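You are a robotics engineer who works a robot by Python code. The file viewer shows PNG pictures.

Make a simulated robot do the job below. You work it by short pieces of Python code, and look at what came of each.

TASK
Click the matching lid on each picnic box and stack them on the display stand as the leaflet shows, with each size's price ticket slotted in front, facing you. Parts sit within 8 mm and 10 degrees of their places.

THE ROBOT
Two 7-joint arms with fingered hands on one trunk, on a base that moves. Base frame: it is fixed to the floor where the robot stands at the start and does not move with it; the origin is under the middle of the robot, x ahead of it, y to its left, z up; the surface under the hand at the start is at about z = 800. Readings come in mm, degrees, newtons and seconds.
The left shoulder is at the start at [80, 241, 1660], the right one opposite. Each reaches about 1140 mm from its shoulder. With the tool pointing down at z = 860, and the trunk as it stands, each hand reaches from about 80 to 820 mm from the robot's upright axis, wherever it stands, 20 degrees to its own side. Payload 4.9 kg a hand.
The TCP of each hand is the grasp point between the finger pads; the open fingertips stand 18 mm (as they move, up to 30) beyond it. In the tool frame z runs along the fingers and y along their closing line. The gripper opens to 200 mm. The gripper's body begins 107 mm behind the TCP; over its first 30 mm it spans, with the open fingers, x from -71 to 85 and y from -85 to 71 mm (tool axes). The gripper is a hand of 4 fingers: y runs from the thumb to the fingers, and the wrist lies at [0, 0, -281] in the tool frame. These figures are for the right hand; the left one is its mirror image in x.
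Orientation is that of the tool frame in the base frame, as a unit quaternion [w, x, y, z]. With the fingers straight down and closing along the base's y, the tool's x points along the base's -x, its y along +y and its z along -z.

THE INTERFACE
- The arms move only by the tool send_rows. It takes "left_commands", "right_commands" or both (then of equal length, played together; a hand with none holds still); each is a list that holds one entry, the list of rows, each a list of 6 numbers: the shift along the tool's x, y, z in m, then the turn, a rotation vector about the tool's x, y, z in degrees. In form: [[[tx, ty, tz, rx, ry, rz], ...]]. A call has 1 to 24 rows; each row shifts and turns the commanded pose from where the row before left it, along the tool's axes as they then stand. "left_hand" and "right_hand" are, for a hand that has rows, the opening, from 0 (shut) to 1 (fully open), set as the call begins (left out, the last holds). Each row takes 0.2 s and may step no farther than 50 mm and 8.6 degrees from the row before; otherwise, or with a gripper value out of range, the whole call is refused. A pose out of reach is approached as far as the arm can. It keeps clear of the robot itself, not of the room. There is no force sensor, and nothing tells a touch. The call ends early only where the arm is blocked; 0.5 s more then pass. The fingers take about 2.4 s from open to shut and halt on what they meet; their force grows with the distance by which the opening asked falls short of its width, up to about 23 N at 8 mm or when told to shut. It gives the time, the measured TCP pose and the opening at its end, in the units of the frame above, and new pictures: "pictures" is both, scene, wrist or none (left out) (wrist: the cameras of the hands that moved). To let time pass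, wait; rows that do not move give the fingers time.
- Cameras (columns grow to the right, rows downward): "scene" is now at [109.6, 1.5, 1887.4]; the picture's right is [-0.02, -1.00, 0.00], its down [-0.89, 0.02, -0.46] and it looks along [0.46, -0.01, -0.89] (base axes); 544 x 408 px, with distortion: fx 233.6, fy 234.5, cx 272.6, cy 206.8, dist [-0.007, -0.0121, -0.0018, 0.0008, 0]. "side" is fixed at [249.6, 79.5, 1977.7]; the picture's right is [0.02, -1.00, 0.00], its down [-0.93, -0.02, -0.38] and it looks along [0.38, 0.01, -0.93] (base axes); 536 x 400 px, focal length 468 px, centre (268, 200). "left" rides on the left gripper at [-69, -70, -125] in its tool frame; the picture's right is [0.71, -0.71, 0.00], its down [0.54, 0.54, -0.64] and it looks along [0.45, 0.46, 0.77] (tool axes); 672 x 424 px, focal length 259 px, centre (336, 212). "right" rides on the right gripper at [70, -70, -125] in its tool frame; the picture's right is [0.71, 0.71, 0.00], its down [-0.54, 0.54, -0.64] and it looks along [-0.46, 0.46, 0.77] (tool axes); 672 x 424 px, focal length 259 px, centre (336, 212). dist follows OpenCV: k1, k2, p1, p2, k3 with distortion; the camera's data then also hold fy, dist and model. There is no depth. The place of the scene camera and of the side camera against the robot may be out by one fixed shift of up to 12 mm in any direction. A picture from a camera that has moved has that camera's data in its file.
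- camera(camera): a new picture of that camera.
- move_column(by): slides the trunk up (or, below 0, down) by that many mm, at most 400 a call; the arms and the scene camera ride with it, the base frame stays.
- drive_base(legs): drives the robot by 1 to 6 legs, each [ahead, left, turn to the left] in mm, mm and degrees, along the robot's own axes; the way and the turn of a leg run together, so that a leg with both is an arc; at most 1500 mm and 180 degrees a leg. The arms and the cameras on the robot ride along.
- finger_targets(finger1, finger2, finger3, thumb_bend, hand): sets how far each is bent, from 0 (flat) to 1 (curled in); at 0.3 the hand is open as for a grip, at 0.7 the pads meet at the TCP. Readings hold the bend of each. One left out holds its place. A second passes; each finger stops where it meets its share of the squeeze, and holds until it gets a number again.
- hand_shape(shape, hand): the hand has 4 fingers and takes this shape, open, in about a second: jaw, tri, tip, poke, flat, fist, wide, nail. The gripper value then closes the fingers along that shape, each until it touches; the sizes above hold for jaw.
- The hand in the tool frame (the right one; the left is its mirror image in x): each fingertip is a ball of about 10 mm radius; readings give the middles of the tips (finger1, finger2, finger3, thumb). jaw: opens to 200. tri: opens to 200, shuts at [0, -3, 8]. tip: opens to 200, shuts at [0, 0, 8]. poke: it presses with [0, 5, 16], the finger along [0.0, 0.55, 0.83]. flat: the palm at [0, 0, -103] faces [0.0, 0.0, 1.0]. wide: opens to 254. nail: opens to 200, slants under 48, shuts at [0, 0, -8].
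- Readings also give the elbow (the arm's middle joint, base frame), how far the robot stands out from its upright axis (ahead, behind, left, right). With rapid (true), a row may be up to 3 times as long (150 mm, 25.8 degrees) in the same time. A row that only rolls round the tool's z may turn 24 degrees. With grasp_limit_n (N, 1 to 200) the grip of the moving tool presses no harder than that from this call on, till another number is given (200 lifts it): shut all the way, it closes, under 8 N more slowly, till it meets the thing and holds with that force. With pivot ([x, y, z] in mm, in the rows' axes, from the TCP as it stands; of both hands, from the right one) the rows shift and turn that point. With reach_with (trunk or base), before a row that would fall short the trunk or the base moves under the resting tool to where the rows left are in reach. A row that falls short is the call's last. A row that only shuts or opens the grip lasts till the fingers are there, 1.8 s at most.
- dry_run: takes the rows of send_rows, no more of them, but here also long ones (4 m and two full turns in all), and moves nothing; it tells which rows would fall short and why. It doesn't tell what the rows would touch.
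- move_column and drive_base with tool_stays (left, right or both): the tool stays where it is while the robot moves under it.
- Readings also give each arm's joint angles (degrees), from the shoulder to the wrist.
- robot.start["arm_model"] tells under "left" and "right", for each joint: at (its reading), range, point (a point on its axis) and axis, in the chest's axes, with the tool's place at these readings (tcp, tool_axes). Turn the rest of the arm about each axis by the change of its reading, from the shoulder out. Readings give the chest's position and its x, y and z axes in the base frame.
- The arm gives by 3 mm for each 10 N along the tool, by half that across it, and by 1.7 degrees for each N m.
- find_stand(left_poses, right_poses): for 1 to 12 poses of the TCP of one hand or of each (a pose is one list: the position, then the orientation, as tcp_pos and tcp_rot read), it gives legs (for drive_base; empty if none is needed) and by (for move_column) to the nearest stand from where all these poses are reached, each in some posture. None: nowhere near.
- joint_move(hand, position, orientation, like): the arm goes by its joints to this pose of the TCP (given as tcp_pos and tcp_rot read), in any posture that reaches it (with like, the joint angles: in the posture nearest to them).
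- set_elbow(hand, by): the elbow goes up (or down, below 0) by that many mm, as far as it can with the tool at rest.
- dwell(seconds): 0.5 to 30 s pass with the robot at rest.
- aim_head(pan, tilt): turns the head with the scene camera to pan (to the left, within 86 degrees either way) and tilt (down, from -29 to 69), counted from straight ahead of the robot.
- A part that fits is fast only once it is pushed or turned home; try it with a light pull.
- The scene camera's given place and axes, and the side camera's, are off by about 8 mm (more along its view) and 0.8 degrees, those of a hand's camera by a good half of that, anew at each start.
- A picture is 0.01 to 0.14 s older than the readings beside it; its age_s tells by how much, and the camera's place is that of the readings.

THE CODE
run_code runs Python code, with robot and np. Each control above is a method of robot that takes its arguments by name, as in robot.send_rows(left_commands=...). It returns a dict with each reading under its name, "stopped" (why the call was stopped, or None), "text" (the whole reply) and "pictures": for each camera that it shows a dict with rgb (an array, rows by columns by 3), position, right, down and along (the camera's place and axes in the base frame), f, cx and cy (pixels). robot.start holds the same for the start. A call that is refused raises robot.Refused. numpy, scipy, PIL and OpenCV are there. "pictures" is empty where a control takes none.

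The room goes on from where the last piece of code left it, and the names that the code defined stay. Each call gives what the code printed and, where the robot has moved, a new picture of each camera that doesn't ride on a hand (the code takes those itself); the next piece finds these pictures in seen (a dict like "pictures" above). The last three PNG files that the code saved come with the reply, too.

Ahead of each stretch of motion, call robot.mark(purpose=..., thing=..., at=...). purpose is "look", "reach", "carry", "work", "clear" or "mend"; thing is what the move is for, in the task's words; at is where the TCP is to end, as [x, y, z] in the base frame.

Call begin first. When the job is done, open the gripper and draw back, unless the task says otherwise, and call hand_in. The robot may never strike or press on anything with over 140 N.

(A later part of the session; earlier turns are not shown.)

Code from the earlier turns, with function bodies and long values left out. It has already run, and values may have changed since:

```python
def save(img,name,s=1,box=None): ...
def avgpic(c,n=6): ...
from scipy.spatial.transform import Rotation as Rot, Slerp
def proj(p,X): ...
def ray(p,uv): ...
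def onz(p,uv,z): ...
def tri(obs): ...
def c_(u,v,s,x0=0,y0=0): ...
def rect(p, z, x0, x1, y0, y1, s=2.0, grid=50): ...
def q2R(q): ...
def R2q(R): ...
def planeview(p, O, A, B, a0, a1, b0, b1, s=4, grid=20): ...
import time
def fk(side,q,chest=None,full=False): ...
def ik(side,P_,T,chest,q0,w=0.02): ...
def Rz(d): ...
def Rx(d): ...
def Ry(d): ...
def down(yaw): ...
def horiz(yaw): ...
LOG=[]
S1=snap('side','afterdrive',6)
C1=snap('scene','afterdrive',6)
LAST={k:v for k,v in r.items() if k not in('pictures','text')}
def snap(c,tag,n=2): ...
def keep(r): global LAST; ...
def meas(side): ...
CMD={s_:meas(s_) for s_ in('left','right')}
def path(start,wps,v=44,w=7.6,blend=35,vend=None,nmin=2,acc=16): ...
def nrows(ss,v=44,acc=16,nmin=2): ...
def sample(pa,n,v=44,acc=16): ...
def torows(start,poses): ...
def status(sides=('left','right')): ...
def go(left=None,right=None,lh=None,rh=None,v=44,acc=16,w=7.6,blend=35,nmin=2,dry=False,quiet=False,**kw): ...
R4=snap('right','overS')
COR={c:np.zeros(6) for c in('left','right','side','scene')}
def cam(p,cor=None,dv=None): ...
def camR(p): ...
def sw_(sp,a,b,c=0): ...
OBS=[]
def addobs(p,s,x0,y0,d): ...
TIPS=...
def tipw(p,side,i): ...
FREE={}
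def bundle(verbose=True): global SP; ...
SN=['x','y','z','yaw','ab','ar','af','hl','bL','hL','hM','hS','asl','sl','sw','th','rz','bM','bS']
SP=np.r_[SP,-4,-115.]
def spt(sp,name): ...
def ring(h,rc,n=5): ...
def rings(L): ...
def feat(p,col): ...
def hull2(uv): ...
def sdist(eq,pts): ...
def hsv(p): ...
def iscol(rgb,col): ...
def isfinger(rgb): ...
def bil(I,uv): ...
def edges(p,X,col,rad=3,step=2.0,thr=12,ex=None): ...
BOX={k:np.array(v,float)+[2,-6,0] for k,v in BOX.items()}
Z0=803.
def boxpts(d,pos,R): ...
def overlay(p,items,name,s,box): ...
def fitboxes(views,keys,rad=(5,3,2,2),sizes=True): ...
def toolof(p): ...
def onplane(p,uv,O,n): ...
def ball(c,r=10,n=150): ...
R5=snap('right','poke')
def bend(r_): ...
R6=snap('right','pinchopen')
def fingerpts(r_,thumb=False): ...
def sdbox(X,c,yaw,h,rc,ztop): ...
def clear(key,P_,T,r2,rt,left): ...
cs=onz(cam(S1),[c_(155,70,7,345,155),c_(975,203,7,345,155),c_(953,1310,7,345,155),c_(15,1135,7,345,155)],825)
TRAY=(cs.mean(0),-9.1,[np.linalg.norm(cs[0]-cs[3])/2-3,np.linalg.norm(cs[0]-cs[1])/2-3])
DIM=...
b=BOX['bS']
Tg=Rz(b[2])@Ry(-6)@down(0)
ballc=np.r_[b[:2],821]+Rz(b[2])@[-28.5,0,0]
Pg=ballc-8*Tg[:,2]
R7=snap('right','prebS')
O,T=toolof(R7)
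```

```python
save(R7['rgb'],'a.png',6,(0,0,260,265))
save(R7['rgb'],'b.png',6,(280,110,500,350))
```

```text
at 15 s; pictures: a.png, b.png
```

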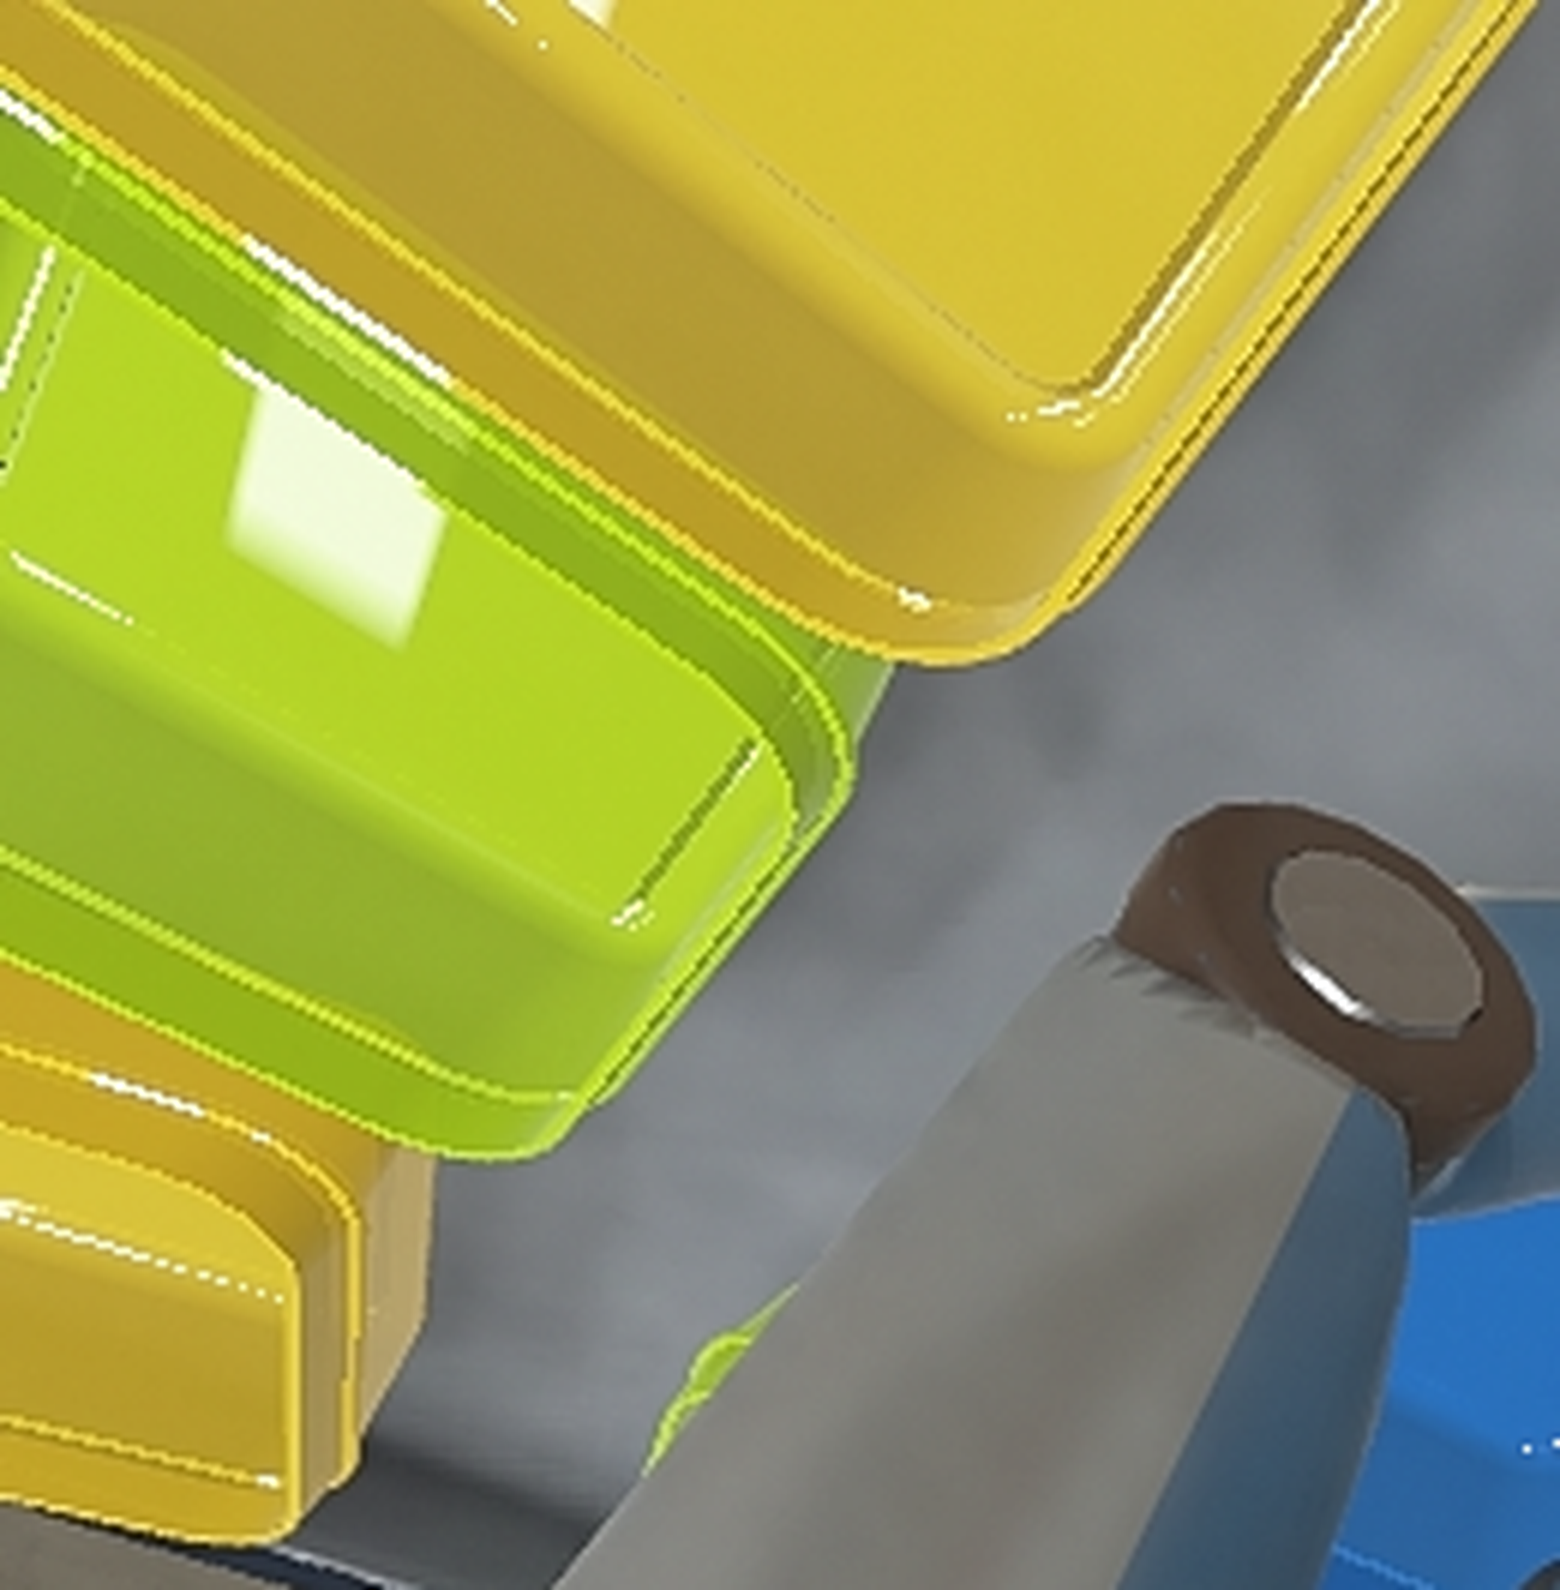

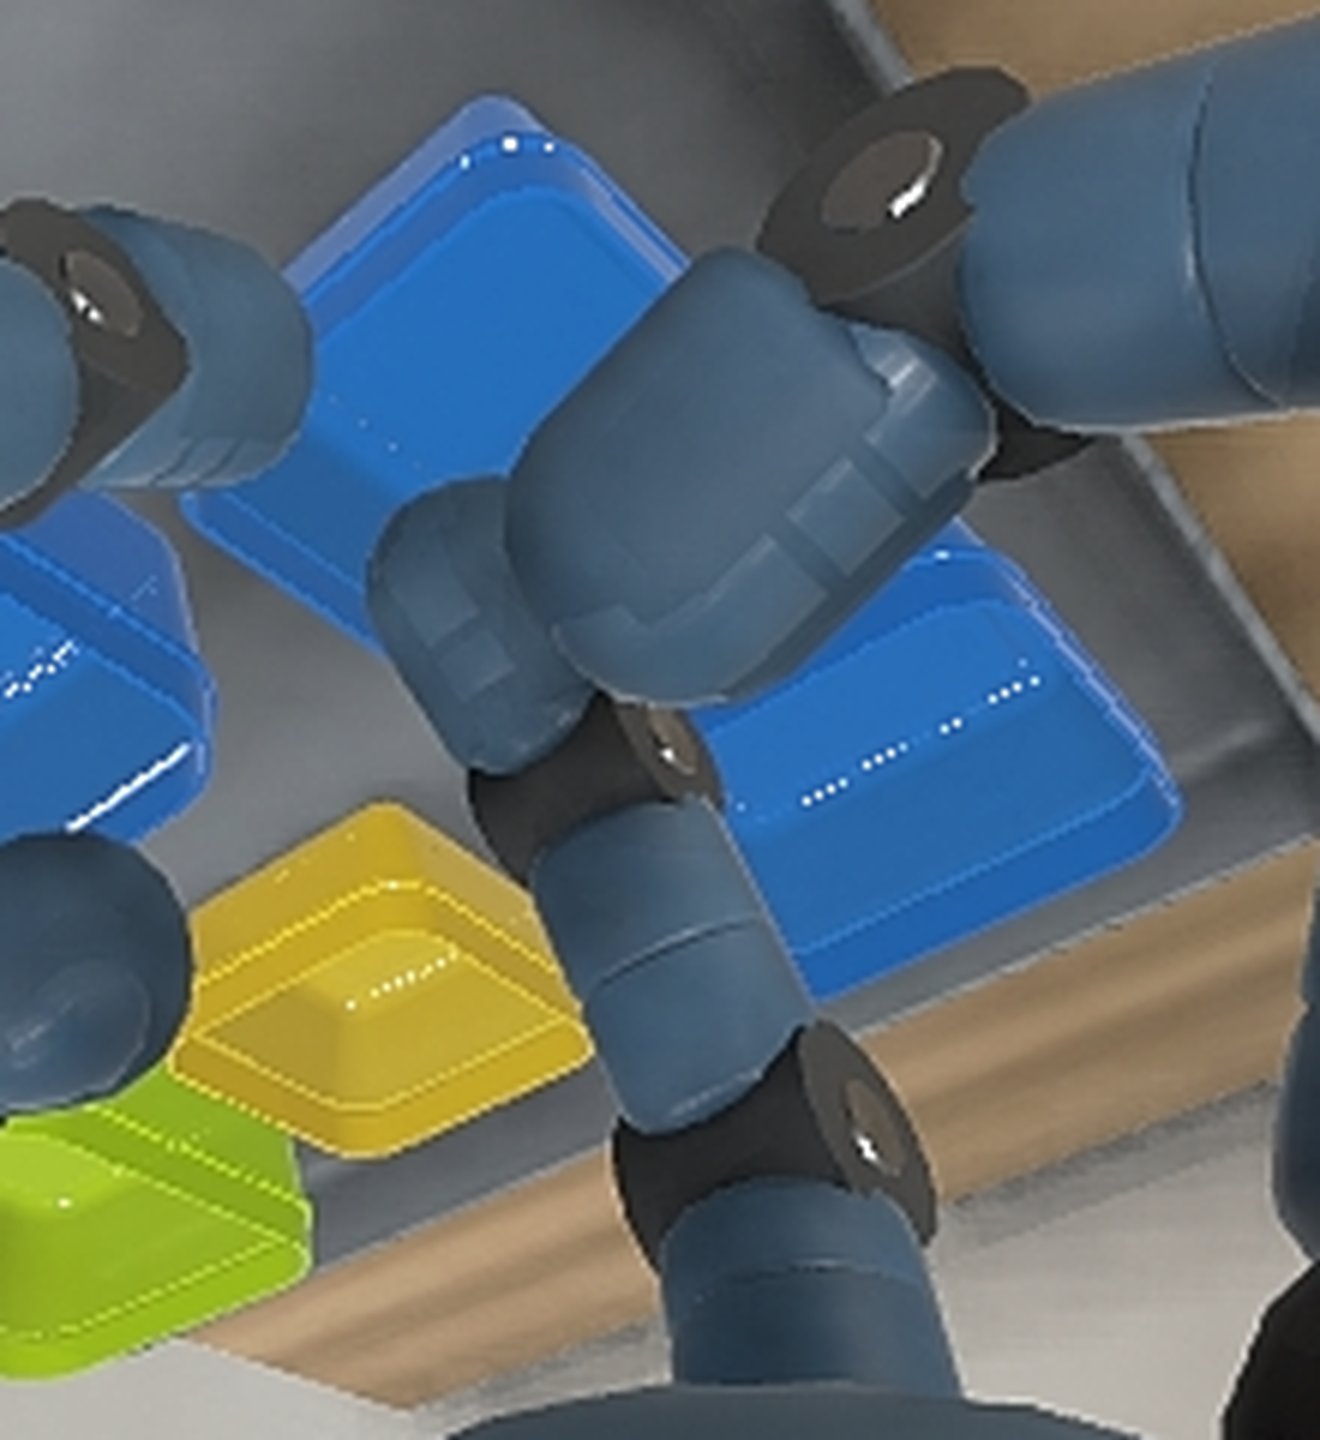

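```python
PAR={}   # named parameter blocks
PRI={}   # priors: name -> (mean, sigma)
for c in COR:
    PAR['cor_'+c]=COR[c]; PRI['cor_'+c]=(np.zeros(6),np.array([3,3,4,.35,.35,.35]) if c in('left','right') else np.array([8,8,12,.6,.6,.6]))
PAR['stand']=SP.copy()
for k,v in FREE.items(): PAR['pt_'+k]=v.copy()
for k,v in BOX.items(): PAR['box_'+k]=v.copy()
for z,d in DIM.items(): PAR['dim_'+z]=d.copy()
PAR['neck']=np.array([8.5,1.0,1.5]); PRI['neck']=(PAR['neck'].copy(),np.array([1,.5,.01]))
PAR['z0']=np.array([803.]); PRI['z0']=(np.array([803.]),np.array([1.5]))
def vid(p):
    if 'id' not in p:
        p['id']='dv_%d'%[i for i,x in enumerate(LOG) if x is p][0]
        PAR[p['id']]=p.get('dv',np.zeros(6)).copy() if p['cam']!='side' else np.zeros(6)
        PRI[p['id']]=(np.zeros(6),np.array([.6,.6,.7,.08,.08,.08])*(0.01 if p['cam']=='side' else 1))
    return p['id']
def cam(p,cor=None,dv=None):
    c=PAR['cor_'+p['cam']] if cor is None else cor
    R=camR(p); pos=p['position']+R@c[:3]; R=R@Rot.from_rotvec(np.radians(c[3:])).as_matrix()
    if dv is None: dv=PAR[vid(p)]
    pos=pos+dv[:3]; R=Rot.from_rotvec(np.radians(dv[3:])).as_matrix()@R
    q={k:p[k] for k in('f','cx','cy','fy','dist','rgb','cam') if k in p}
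    q.update(position=pos,right=R[:,0],down=R[:,1],along=R[:,2],R_=R); return q
def boxpts(d,pos,R):
    n=PAR['neck']
    return rings([(d[0],d[2],d[3]),(d[0]+n[1],d[2]+n[1],d[3]-n[0]),(d[1],max(d[2]-d[0]+d[1],3),n[2])])@R.T+pos
def solve(blocks,free,iters=6,ret=False):
    """blocks: (function, names it depends on, robust scale)"""
    free=[n for n in dict.fromkeys(free)]; off={};n=0
    for k in free: off[k]=n; n+=len(PAR[k])
    for it in range(iters):
        Hm=np.eye(n)*1e-6; g=np.zeros(n)
        for fn,deps,rs in blocks:
            ds=[k for k in dict.fromkeys(deps) if k in off]
            if not ds: continue
            r0=np.ravel(fn()); cols=[];idx=[]
            for k in ds:
                for j in range(len(PAR[k])):
                    old=PAR[k][j]; PAR[k][j]=old+0.01; cols.append((np.ravel(fn())-r0)/0.01); PAR[k][j]=old; idx.append(off[k]+j)
            J=np.array(cols).T; w=1/(1+(r0/rs)**2)
            Hm[np.ix_(idx,idx)]+=J.T@(J*w[:,None]); g[idx]+=J.T@(w*r0)
        for k in free:
            if k in PRI:
                m,s=PRI[k]; i=np.arange(len(m))+off[k]; Hm[i,i]+=1/s**2; g[i]+=(PAR[k]-m)/s**2
        dx=-np.linalg.solve(Hm+np.eye(n)*1e-2,g)
        for k in free: PAR[k]+=dx[off[k]:off[k]+len(PAR[k])]
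        if np.abs(dx).max()<0.01: break
    sd=np.sqrt(np.diag(np.linalg.inv(Hm))); return {k:sd[off[k]:off[k]+len(PAR[k])] for k in free}
def ptblocks():
    B=[];vs=[]
    for p,_,_ in OBS:
        if not any(p is v for v in vs): vs.append(p)
    for v in vs:
        ob=[(k,uv) for p,k,uv in OBS if p is v]; U=np.array([uv for _,uv in ob])
        def fn(v=v,ob=ob,U=U): return (proj(cam(v),[PAR['pt_'+k] if 'pt_'+k in PAR else spt(PAR['stand'],k) for k,_ in ob])-U)/0.35
        B.append((fn,['stand','cor_'+v['cam'],vid(v)]+['pt_'+k for k,_ in ob if 'pt_'+k in PAR],3))
    for p,s_,i,uv in TIPS: B.append((lambda p=p,s_=s_,i=i,uv=uv:(proj(cam(p),tipw(p,s_,i))[0]-uv)/1.5,['cor_side'],3))
    tk=[k for k in PAR if k.startswith('pt_t')]
    B.append((lambda:np.r_[[(PAR[k][2]-PAR['stand'][2]+PAR['stand'][15])/0.3 for k in tk],(PAR['stand'][16])/0.3,(PAR['stand'][2]-PAR['stand'][15]-800)/1.5],tk+['stand'],30))
    return B
def traybox(k):
    b=PAR['box_'+k]; return boxpts(PAR['dim_'+k[1]],np.r_[b[:2],PAR['z0']],Rz(b[2]))
def silblock(p,model,deps,col,rad,ex=None,sig=None):
    X=model()
    if ((X-p['position'])@p['along']).min()<25: return None
    e=edges(p,X,col,rad,ex=ex)
    if len(e)<6: return None
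    sg=sig or (0.9 if p['cam'] in('left','right') else 1.2)
    def fn(): return sdist(hull2(proj(cam(p),model()))[1],e)/sg
    fn.e=e; fn.p=p; fn.model=model
    return (fn,deps+['cor_'+p['cam'],vid(p)],0.8)
SIL=[(p,k) for p in(R4,R5,R7,S1,C1) for k in BOX]
def boxblocks(sil,rad): return [b for b in(silblock(p,lambda k=k:traybox(k),['box_'+k,'dim_'+k[1],'neck','z0'],k[0],rad*(1.5 if p['cam']=='right' else .8)) for p,k in sil) if b]
for p in (R4,): R5['id']=vid(R4)
t0=time.time()
for rad in(4,2.5,2):
    BB=boxblocks(SIL,rad); B=ptblocks()+BB
    sd=solve(B,[d for b in B for d in b[1]],4)
print(time.time()-t0)
for k in PAR:
    if k in sd and not k.startswith('pt_'): print(k,PAR[k],'+-',sd[k])
def show(p,B,name,s=2.4,box=(0,0,672,424),extra=[]):
    overlay(p,[('hull',b[0].model()) for b in B if b[0].p is p]+[('pts',b[0].e) for b in B if b[0].p is p]+extra,name,s,box)
O,T=toolof(R7)
show(R7,BB,'a.png',3,(0,0,520,360),[('hull',ball(O+T@np.array(t))) for t in LAST['right_fingertips']])
```

```text
20.806461572647095
cor_left [ 1.12  1.49 -1.73 -0.29  0.16 -0.15] +- [2.05 2.14 2.24 0.28 0.26 0.25]
cor_right [-0.15  2.58  5.87 -0.45  0.12 -0.28] +- [0.57 0.81 0.94 0.07 0.1  0.1 ]
cor_side [ 7.2  -3.55 -5.89 -0.04 -0.03  0.46] +- [2.85 3.1  2.39 0.15 0.14 0.11]
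cor_scene [ 1.65  4.2  -4.64 -0.23  0.51 -1.02] +- [3.3  3.93 2.69 0.2  0.16 0.13]
stand [ 649.06  125.33  816.05  -17.05   66.16  -68.04 -103.09  180.07  113.11   47.28   39.18   31.31  -90.28   31.49    4.06   15.5    -0.29   -8.24 -118.29] +- [0.71 0.69 1.09 0.12 0.35 0.28 0.32 0.4  0.32 0.17 0.14 0.13 0.27 0.16 0.09 0.47 0.22 0.24 0.34]
box_bM [ 743.32 -237.1    -9.84] +- [0.8  0.72 0.31]
box_yS [ 725.82 -333.63  -10.62] +- [0.86 0.85 0.27]
box_gL [ 708.76 -429.77  -12.22] +- [1.   1.04 0.32]
box_bS [ 651.29 -220.63   -7.09] +- [0.63 0.62 0.29]
box_bL [ 598.37 -310.57   -8.8 ] +- [0.72 0.73 0.3 ]
box_gS [ 548.33 -393.4    -1.86] +- [0.95 1.05 1.46]
box_yL [ 487.86 -190.87  -10.86] +- [0.64 0.57 0.17]
box_gM [ 470.15 -287.34  -12.98] +- [0.76 0.77 0.27]
box_yM [ 444.27 -389.9     1.6 ] +- [0.95 1.01 1.01]
dim_S [31.22 25.61 10.5  32.34] +- [0.13 0.34 0.29 0.54]
dim_M [39.35 32.67 13.74 36.46] +- [0.16 0.45 0.45 0.56]
dim_L [47.   41.65 16.3  40.41] +- [0.22 0.27 0.33 0.55]
neck [9.3  0.77 1.5 ] +- [0.43 0.12 0.01]
z0 [802.74] +- [1.07]
dv_11 [-0.4  -0.12  0.03 -0.03  0.05  0.05] +- [0.52 0.51 0.47 0.06 0.07 0.05]
dv_16 [ 0.2  -0.2  -0.27 -0.   -0.03  0.04] +- [0.57 0.58 0.5  0.07 0.06 0.06]
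dv_6 [-0. -0. -0. -0.  0. -0.] +- [0.01 0.01 0.01 0.   0.   0.  ]
dv_7 [-0.1  -0.07  0.07 -0.02  0.03 -0.01] +- [0.58 0.58 0.69 0.06 0.06 0.07]
dv_0 [ 0.62  0.36 -0.24  0.07 -0.13 -0.09] +- [0.46 0.46 0.53 0.06 0.06 0.05]
dv_4 [-0.27 -0.16  0.35 -0.03  0.06  0.03] +- [0.47 0.46 0.51 0.06 0.06 0.05]
dv_12 [ 0.  0.  0.  0. -0.  0.] +- [0.01 0.01 0.01 0.   0.   0.  ]
dv_1 [ 0.01  0.36  0.    0.04  0.   -0.02] +- [0.57 0.56 0.67 0.07 0.08 0.08]
dv_5 [-0.12 -0.36  0.09 -0.03  0.01  0.03] +- [0.57 0.55 0.67 0.08 0.08 0.08]
dv_8 [-0.04 -0.03 -0.07 -0.01  0.    0.01] +- [0.57 0.59 0.65 0.07 0.08 0.07]
dv_13 [ 0.07 -0.    0.01 -0.04 -0.01  0.01] +- [0.58 0.58 0.68 0.06 0.06 0.07]
dv_3 [-0.01  0.07 -0.08  0.06  0.01  0.02] +- [0.58 0.58 0.68 0.06 0.06 0.07]
at 15 s; pictures: a.png
```

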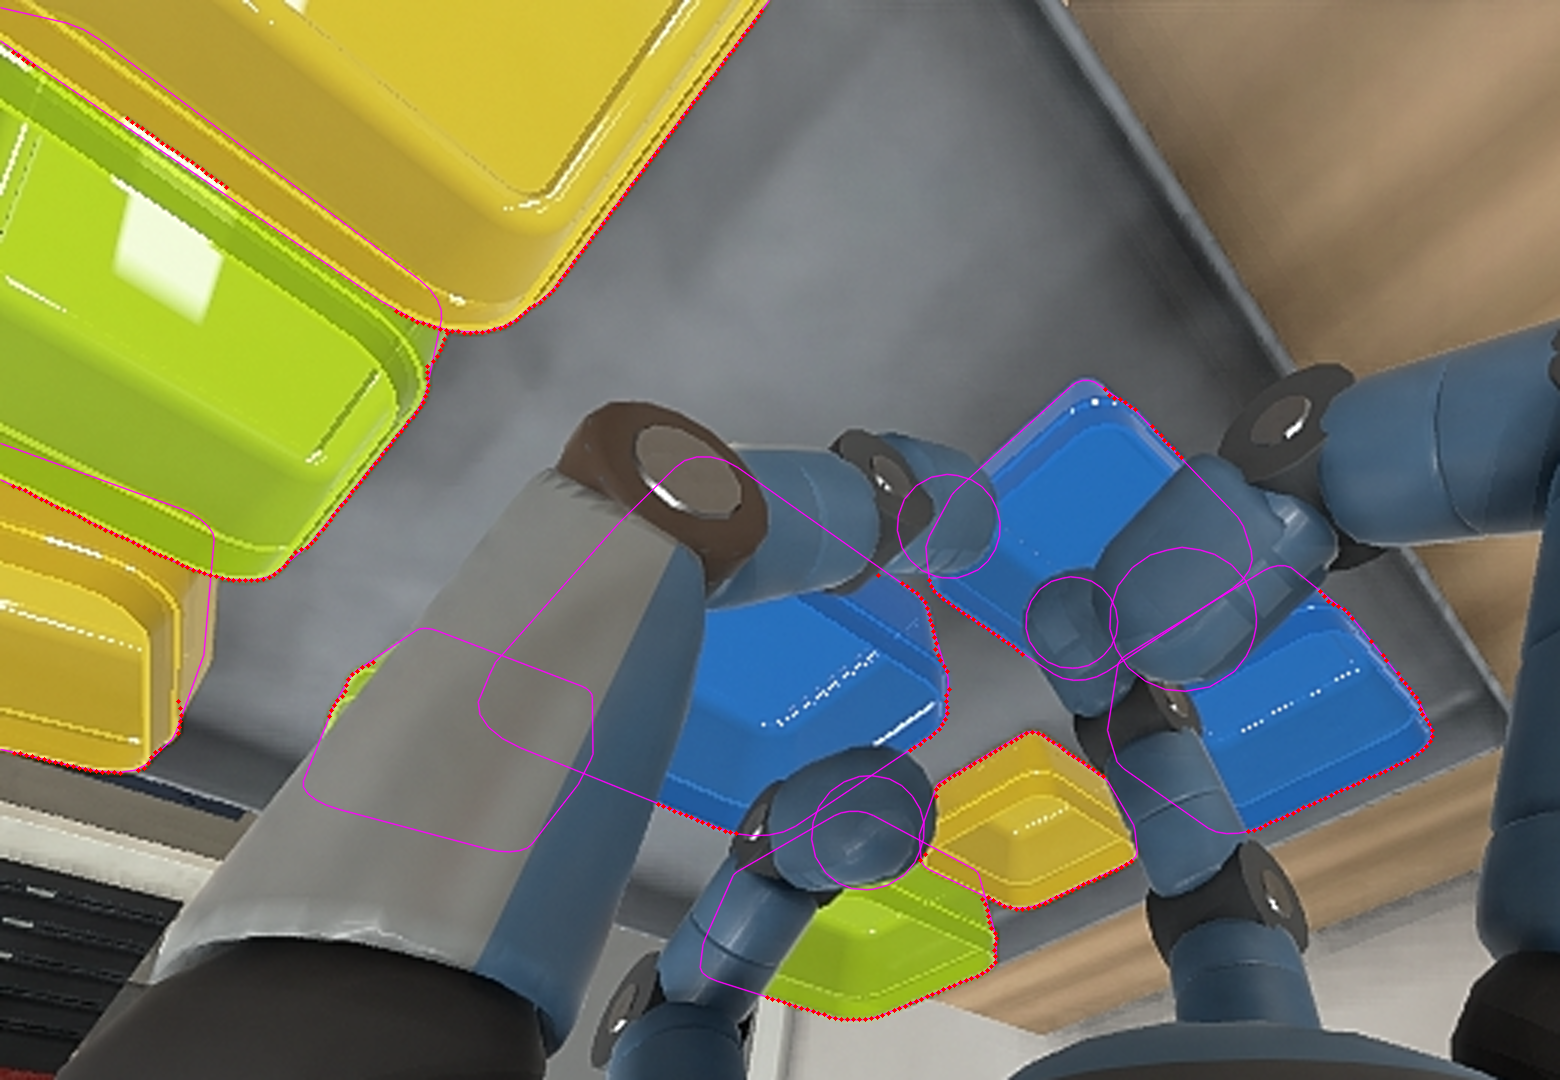

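```python
b=PAR['box_bS']
Tg=Rz(b[2])@Ry(-5)@down(0)
ballc=np.r_[b[:2],828]+Rz(b[2])@[-30.3,0,0]
Pg=ballc-8*Tg[:,2]
go(right=[(Pg,Tg)],acc=10)
r=keep(robot.finger_targets(finger2=0.74,thumb_bend=0.74,hand='right')); status(['right'])
R8=snap('right','gripbS'); save(R8['rgb'],'a.png',4,(200,80,520,330))
```

```text
right t 16.4 pos [ 620.5 -216.9  836.6] err [-0.03 -0.09  0.63] rot err [ 0.15 -0.04 -0.05] w 43.6 fingers bend [0.75, 0.66, 0.75, 0.67] 
   tips [[34.9, 0.0, -38.6], [-0.1, 20.6, 8.3], [-34.7, 0.3, -38.9], [0.2, -15.6, 6.0]] q [-27.3, 8.8, 39.4, 81.1, -4.2, -82.9, -14.1] chest z 1611.1
right t 17.7 pos [ 620.5 -216.9  837.1] err [-0.03 -0.09  1.13] rot err [ 0.14 -0.21 -0.21] w 39.8 fingers bend [0.75, 0.68, 0.75, 0.76] 
   tips [[34.9, 0.0, -38.6], [0.5, 15.5, 7.8], [-34.7, 0.3, -38.9], [0.1, -1.4, 4.4]] q [-27.4, 8.7, 39.3, 81.2, -4.1, -82.8, -14.1] chest z 1611.1
at 18 s; pictures: scene, side, a.png
```

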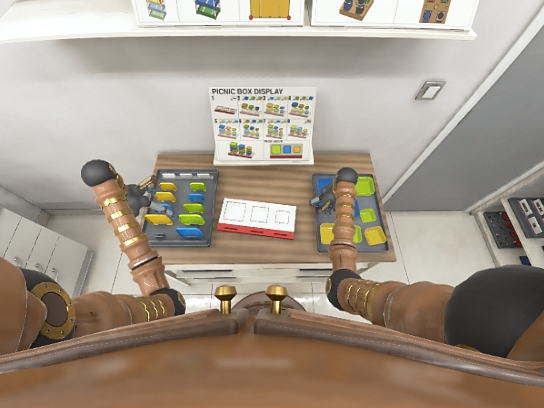

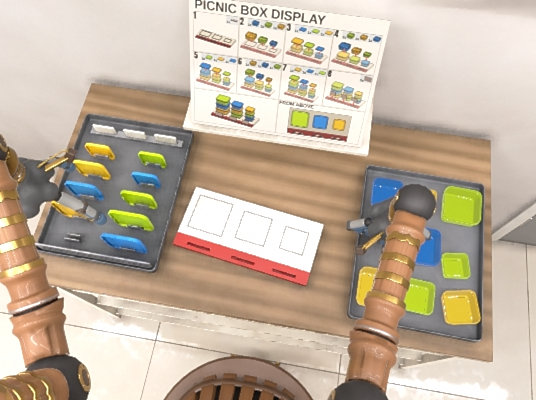

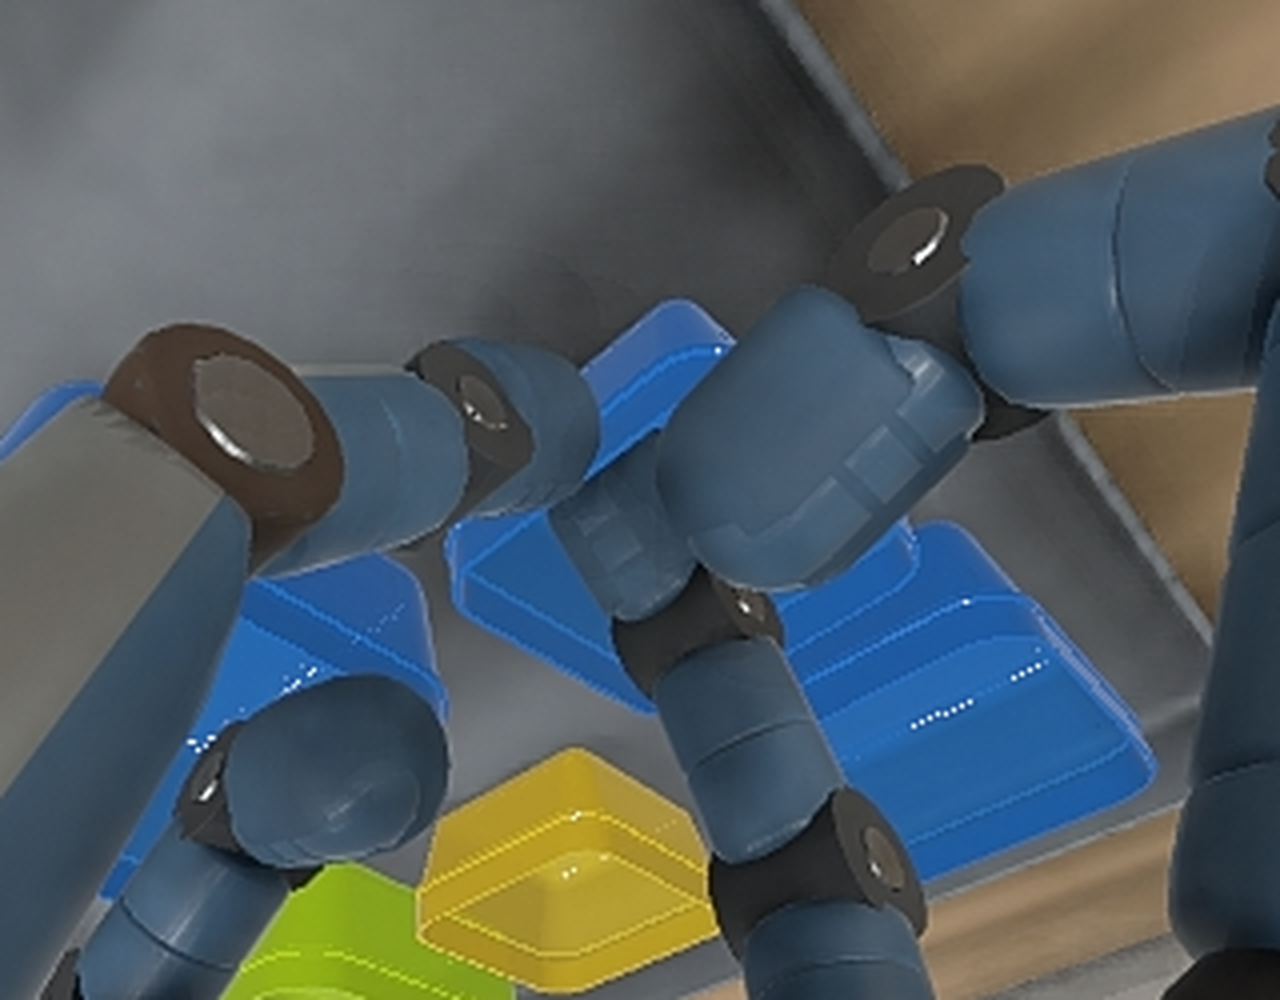

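```python
def frame(z):
    sp=PAR['stand']; d=dict(zip(SN,sp)); return sw_(sp,0,d['b'+z])[0]
SY=PAR['stand'][3]
print([frame(z) for z in'SML'],SY)
robot.mark(purpose='carry',thing='small blue picnic box',at=(frame('S')+Rz(SY)@[-37,0,34]).round().tolist())
go(right=[(CMD['right'][0]+[0,0,55],CMD['right'][1])],acc=14)
R9=snap('right','liftbS'); save(R9['rgb'],'a.png',4,(200,80,520,330))
```

```text
[array([614.38,  12.24, 816.05]), array([646.64, 117.45, 816.05]), array([682.22, 233.47, 816.05])] -17.04805045256408
right t 18.8 pos [ 619.9 -219.4  892.7] err [-0.63 -2.59  1.73] rot err [ 0.22 -0.13 -0.04] w 37.9 fingers bend [0.75, 0.66, 0.75, 0.8] 
   tips [[34.9, 0.0, -38.6], [-0.2, 18.5, 10.3], [-34.7, 0.3, -38.9], [0.4, 3.2, 0.6]] q [-27.4, 8.1, 38.5, 89.6, -3.7, -90.8, -13.8] chest z 1611.1
at 19 s; pictures: scene, side, a.png
```

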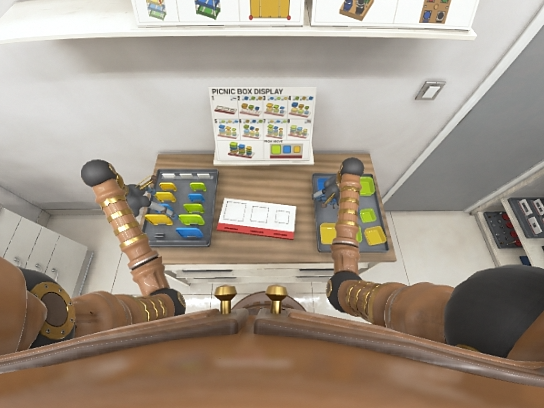

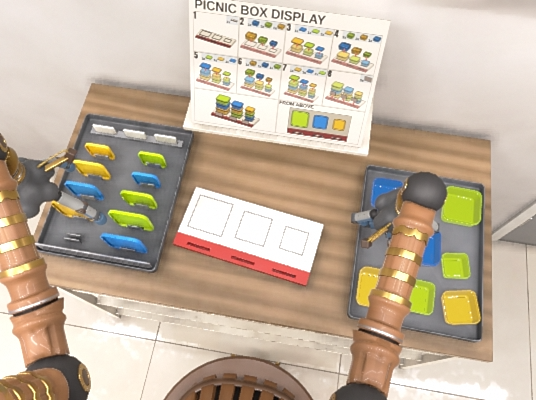

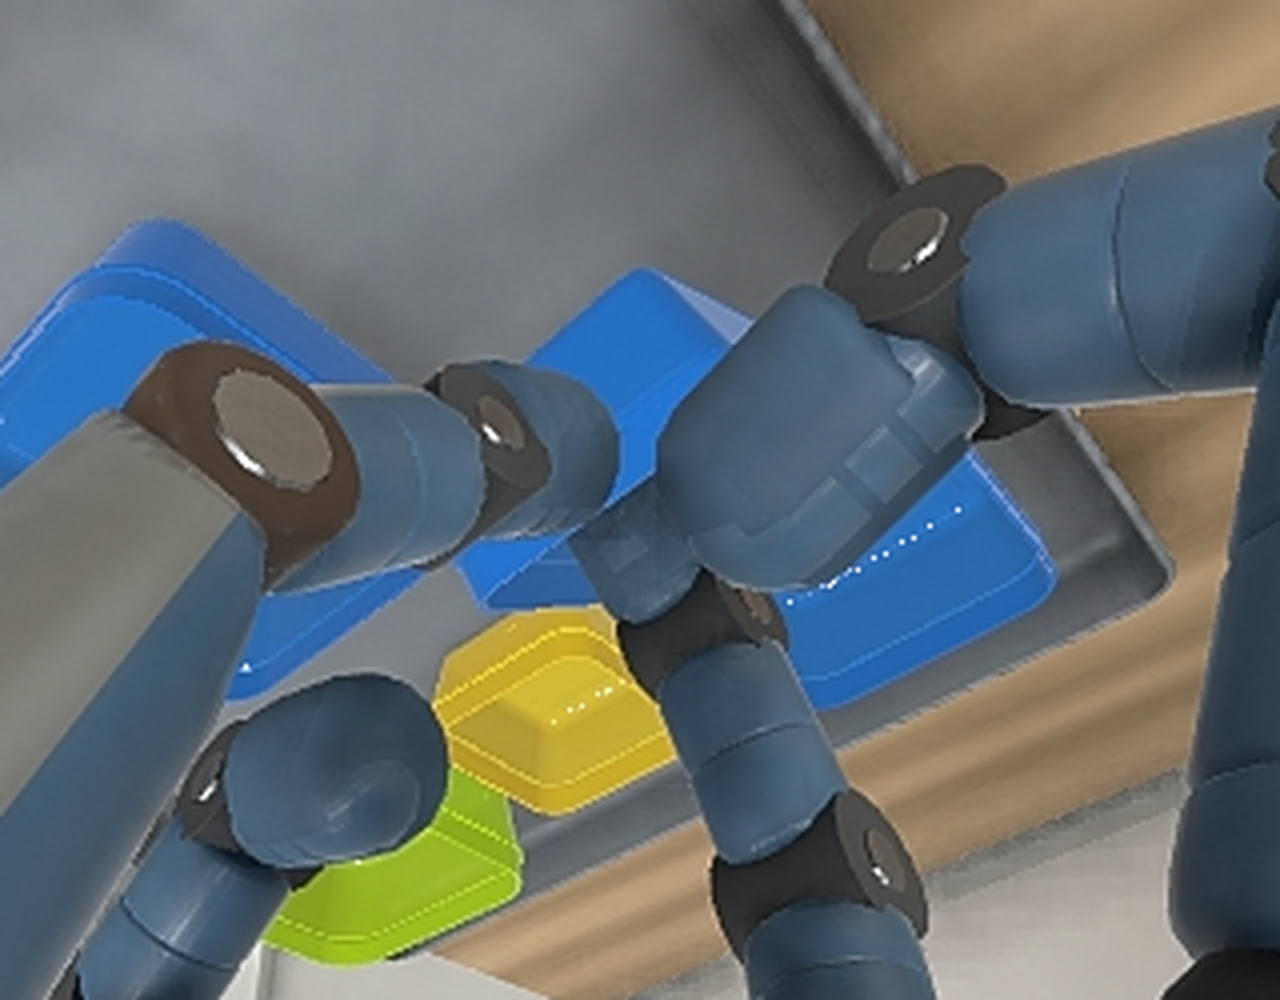

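```python
def tool(p):
    O,T=toolof(p); dv=PAR[vid(p)]; dR=Rot.from_rotvec(np.radians(dv[3:])).as_matrix()
    return p['position']+dv[:3]+dR@(O-p['position']),dR@T
FLIP=down(0).T   # object axes (x ahead, y left, z up) in the tool frame of a hand pointing down, tool y ahead
def inhand(name):
    x=PAR[name]; return x[:3],Rot.from_rotvec(np.radians(x[3:6])).as_matrix()@FLIP
def heldbox(p,name,z):
    O,T=tool(p); t,R=inhand(name); return boxpts(PAR['dim_'+z],O+T@t,T@R)
ang=30
Rb=Rot.from_rotvec([np.radians(ang),0,0]).as_matrix()@FLIP
t=np.array([0,10.8,5.5])-Rb@np.array([-30.5,0,26])
PAR['h_bS']=np.r_[t,ang,0,0]; print(PAR['h_bS'],Rb)
overlay(R9,[('hull',heldbox(R9,'h_bS','S')),('line',heldbox(R9,'h_bS','S')[:24]),('line',heldbox(R9,'h_bS','S')[48:])],'a.png',8,(290,130,470,270))
save(R9['rgb'],'b.png',8,(290,130,470,270))
S9=snap('side','liftbS',3); C9=snap('scene','liftbS',3)
save(S9['rgb'],'c.png',10,(345,170,445,270))
```

```text
[ 0.   24.21 43.27 30.    0.    0.  ] [[ 0.    1.    0.  ]
 [ 0.87  0.    0.5 ]
 [ 0.5   0.   -0.87]]
at 19 s; pictures: a.png, b.png, c.png
```

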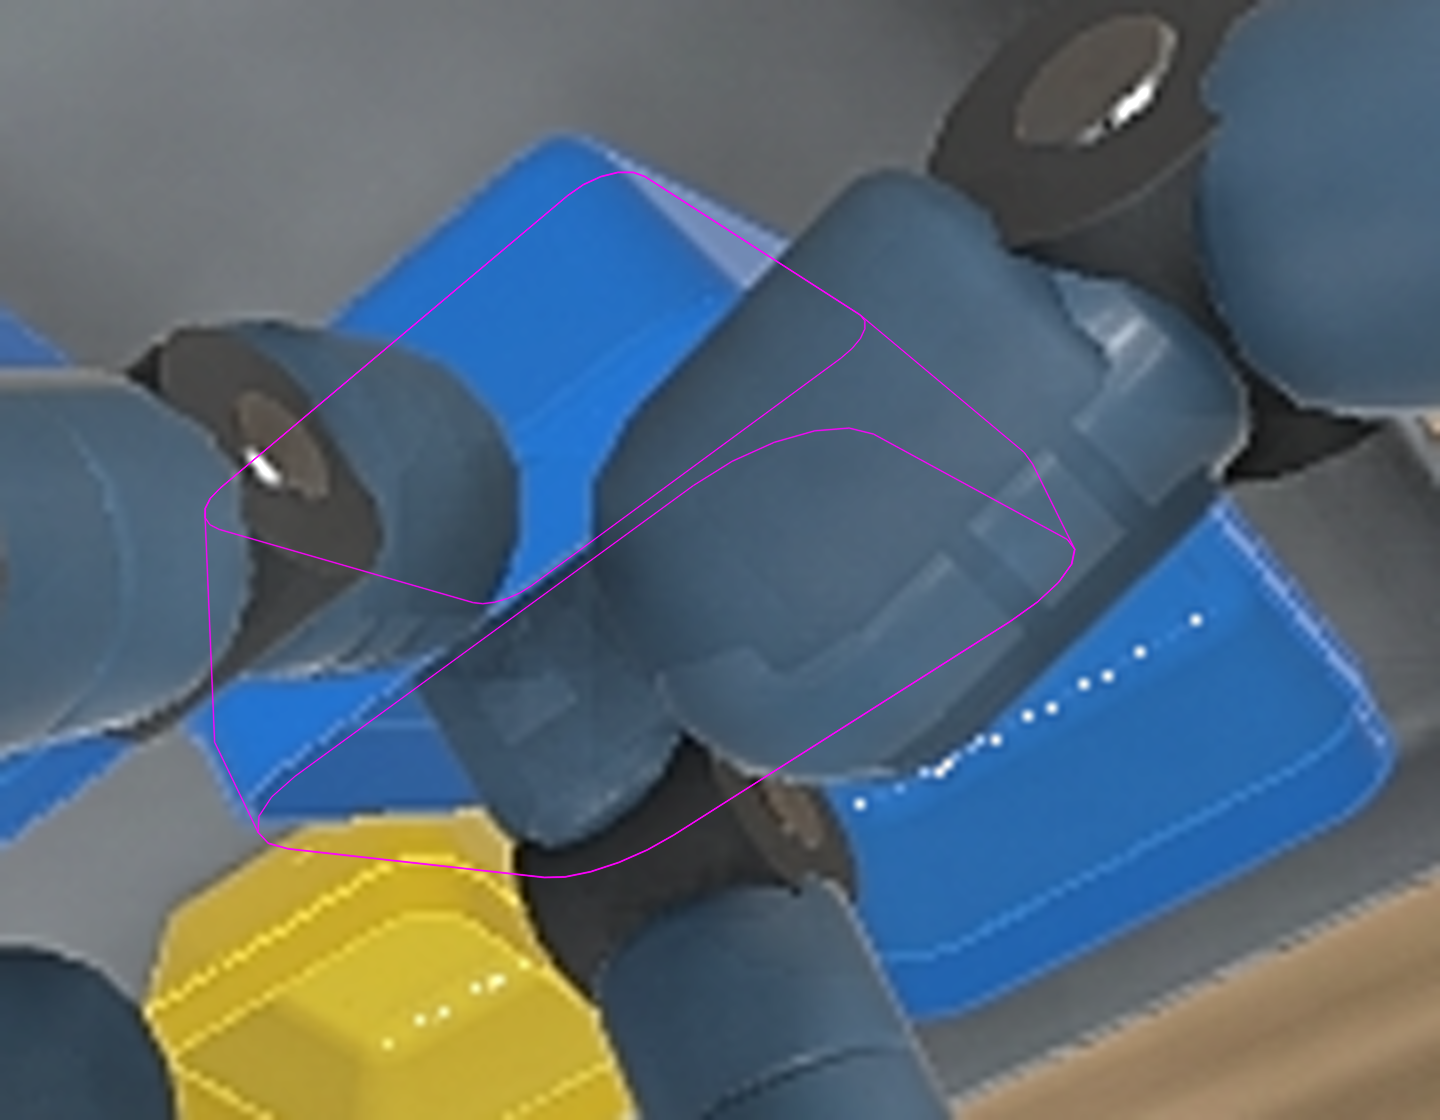

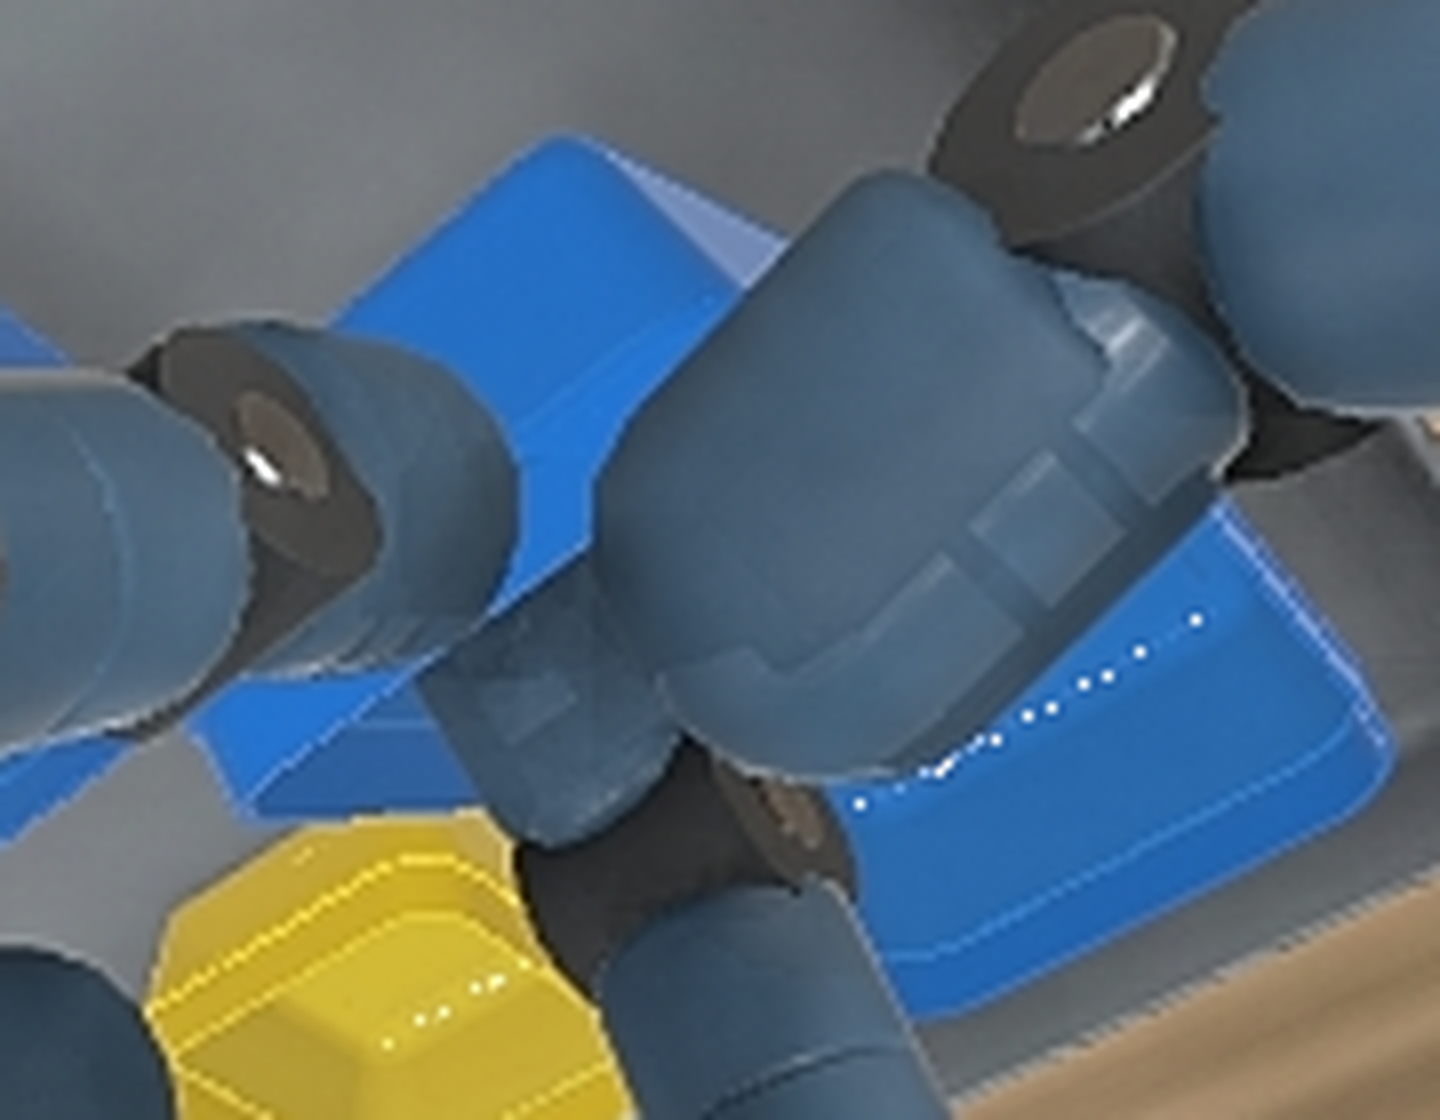

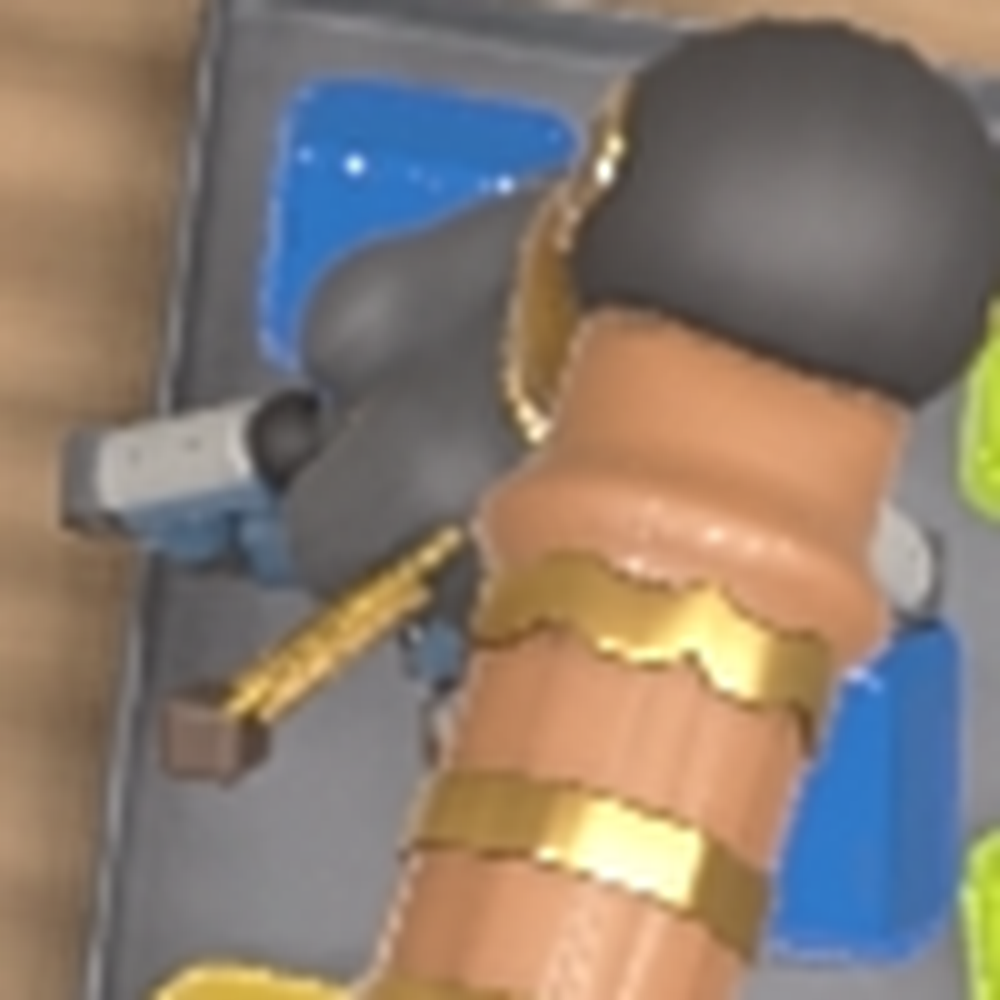

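```python
def polydist(uv,pts):
    a=uv;b=np.roll(uv,-1,0);d=b-a;L=(d*d).sum(1)+1e-9
    t=np.clip(((pts[:,None]-a)*d).sum(2)/L,0,1); v=pts[:,None]-(a+t[...,None]*d); D=np.linalg.norm(v,axis=2); j=D.argmin(1); i=np.arange(len(pts))
    return D[i,j]*np.sign(d[j,0]*v[i,j,1]-d[j,1]*v[i,j,0])
def manblock(p,model,deps,pts,sl=None,sig=0.5):
    pts=np.array(pts,float)
    def fn():
        uv=proj(cam(p),model())
        return (sdist(hull2(uv)[1],pts) if sl is None else polydist(uv[sl],pts))/sig
    fn.e=pts; fn.p=p; fn.model=model
    return (fn,deps+['cor_'+p['cam'],vid(p)],5)
def C(L,s,x0,y0): return [(u/s+x0,v/s+y0) for u,v in L]
m=lambda:heldbox(R9,'h_bS','S')
B=[manblock(R9,m,['h_bS'],C([(340,320),(430,240),(520,160),(565,134),(640,165),(720,205),(785,240),(215,772),(250,822),(330,817),(400,812),(470,808)],8,290,130)),
   manblock(R9,m,['h_bS'],C([(270,785),(340,728),(410,678),(500,608),(585,548)],8,290,130),slice(0,24))]
def wallc():
    t,R=inhand('h_bS'); q=R.T@(np.array([0,10.8,5.5])-t); n=R.T@np.array([0,15.3,9.7])/18.1
    return np.array([(q[0]+30.3)/1.0,n[1]/0.05,n[2]/0.15])
B.append((wallc,['h_bS'],5))
sd=solve(B,['h_bS'],15); print(PAR['h_bS'],sd,[b[0]() for b in B])
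t,R=inhand('h_bS'); print('pinch in box',R.T@(np.array([0,10.8,5.5])-t))
overlay(R9,[('hull',m()),('line',m()[:24]),('line',m()[48:])],'a.png',8,(290,130,470,270))
O,T=tool(R9); print('lowest',m()[:,2].min())
```

```text
[-1.5  16.22 45.8  39.8  -1.23  0.77] {'h_bS': array([0.36, 0.43, 0.52, 0.52, 0.52, 0.75])} [array([-0.44, -0.15,  0.23,  0.8 , -0.33, -0.1 ,  0.14,  0.47,  0.02, -0.82, -0.24,  0.59]), array([-0.3 ,  0.24, -0.26,  0.25, -0.5 ]), array([0.31, 0.35, 0.86])]
pinch in box [-29.99   0.49  27.5 ]
lowest 833.8984938283721
at 19 s; pictures: a.png
```

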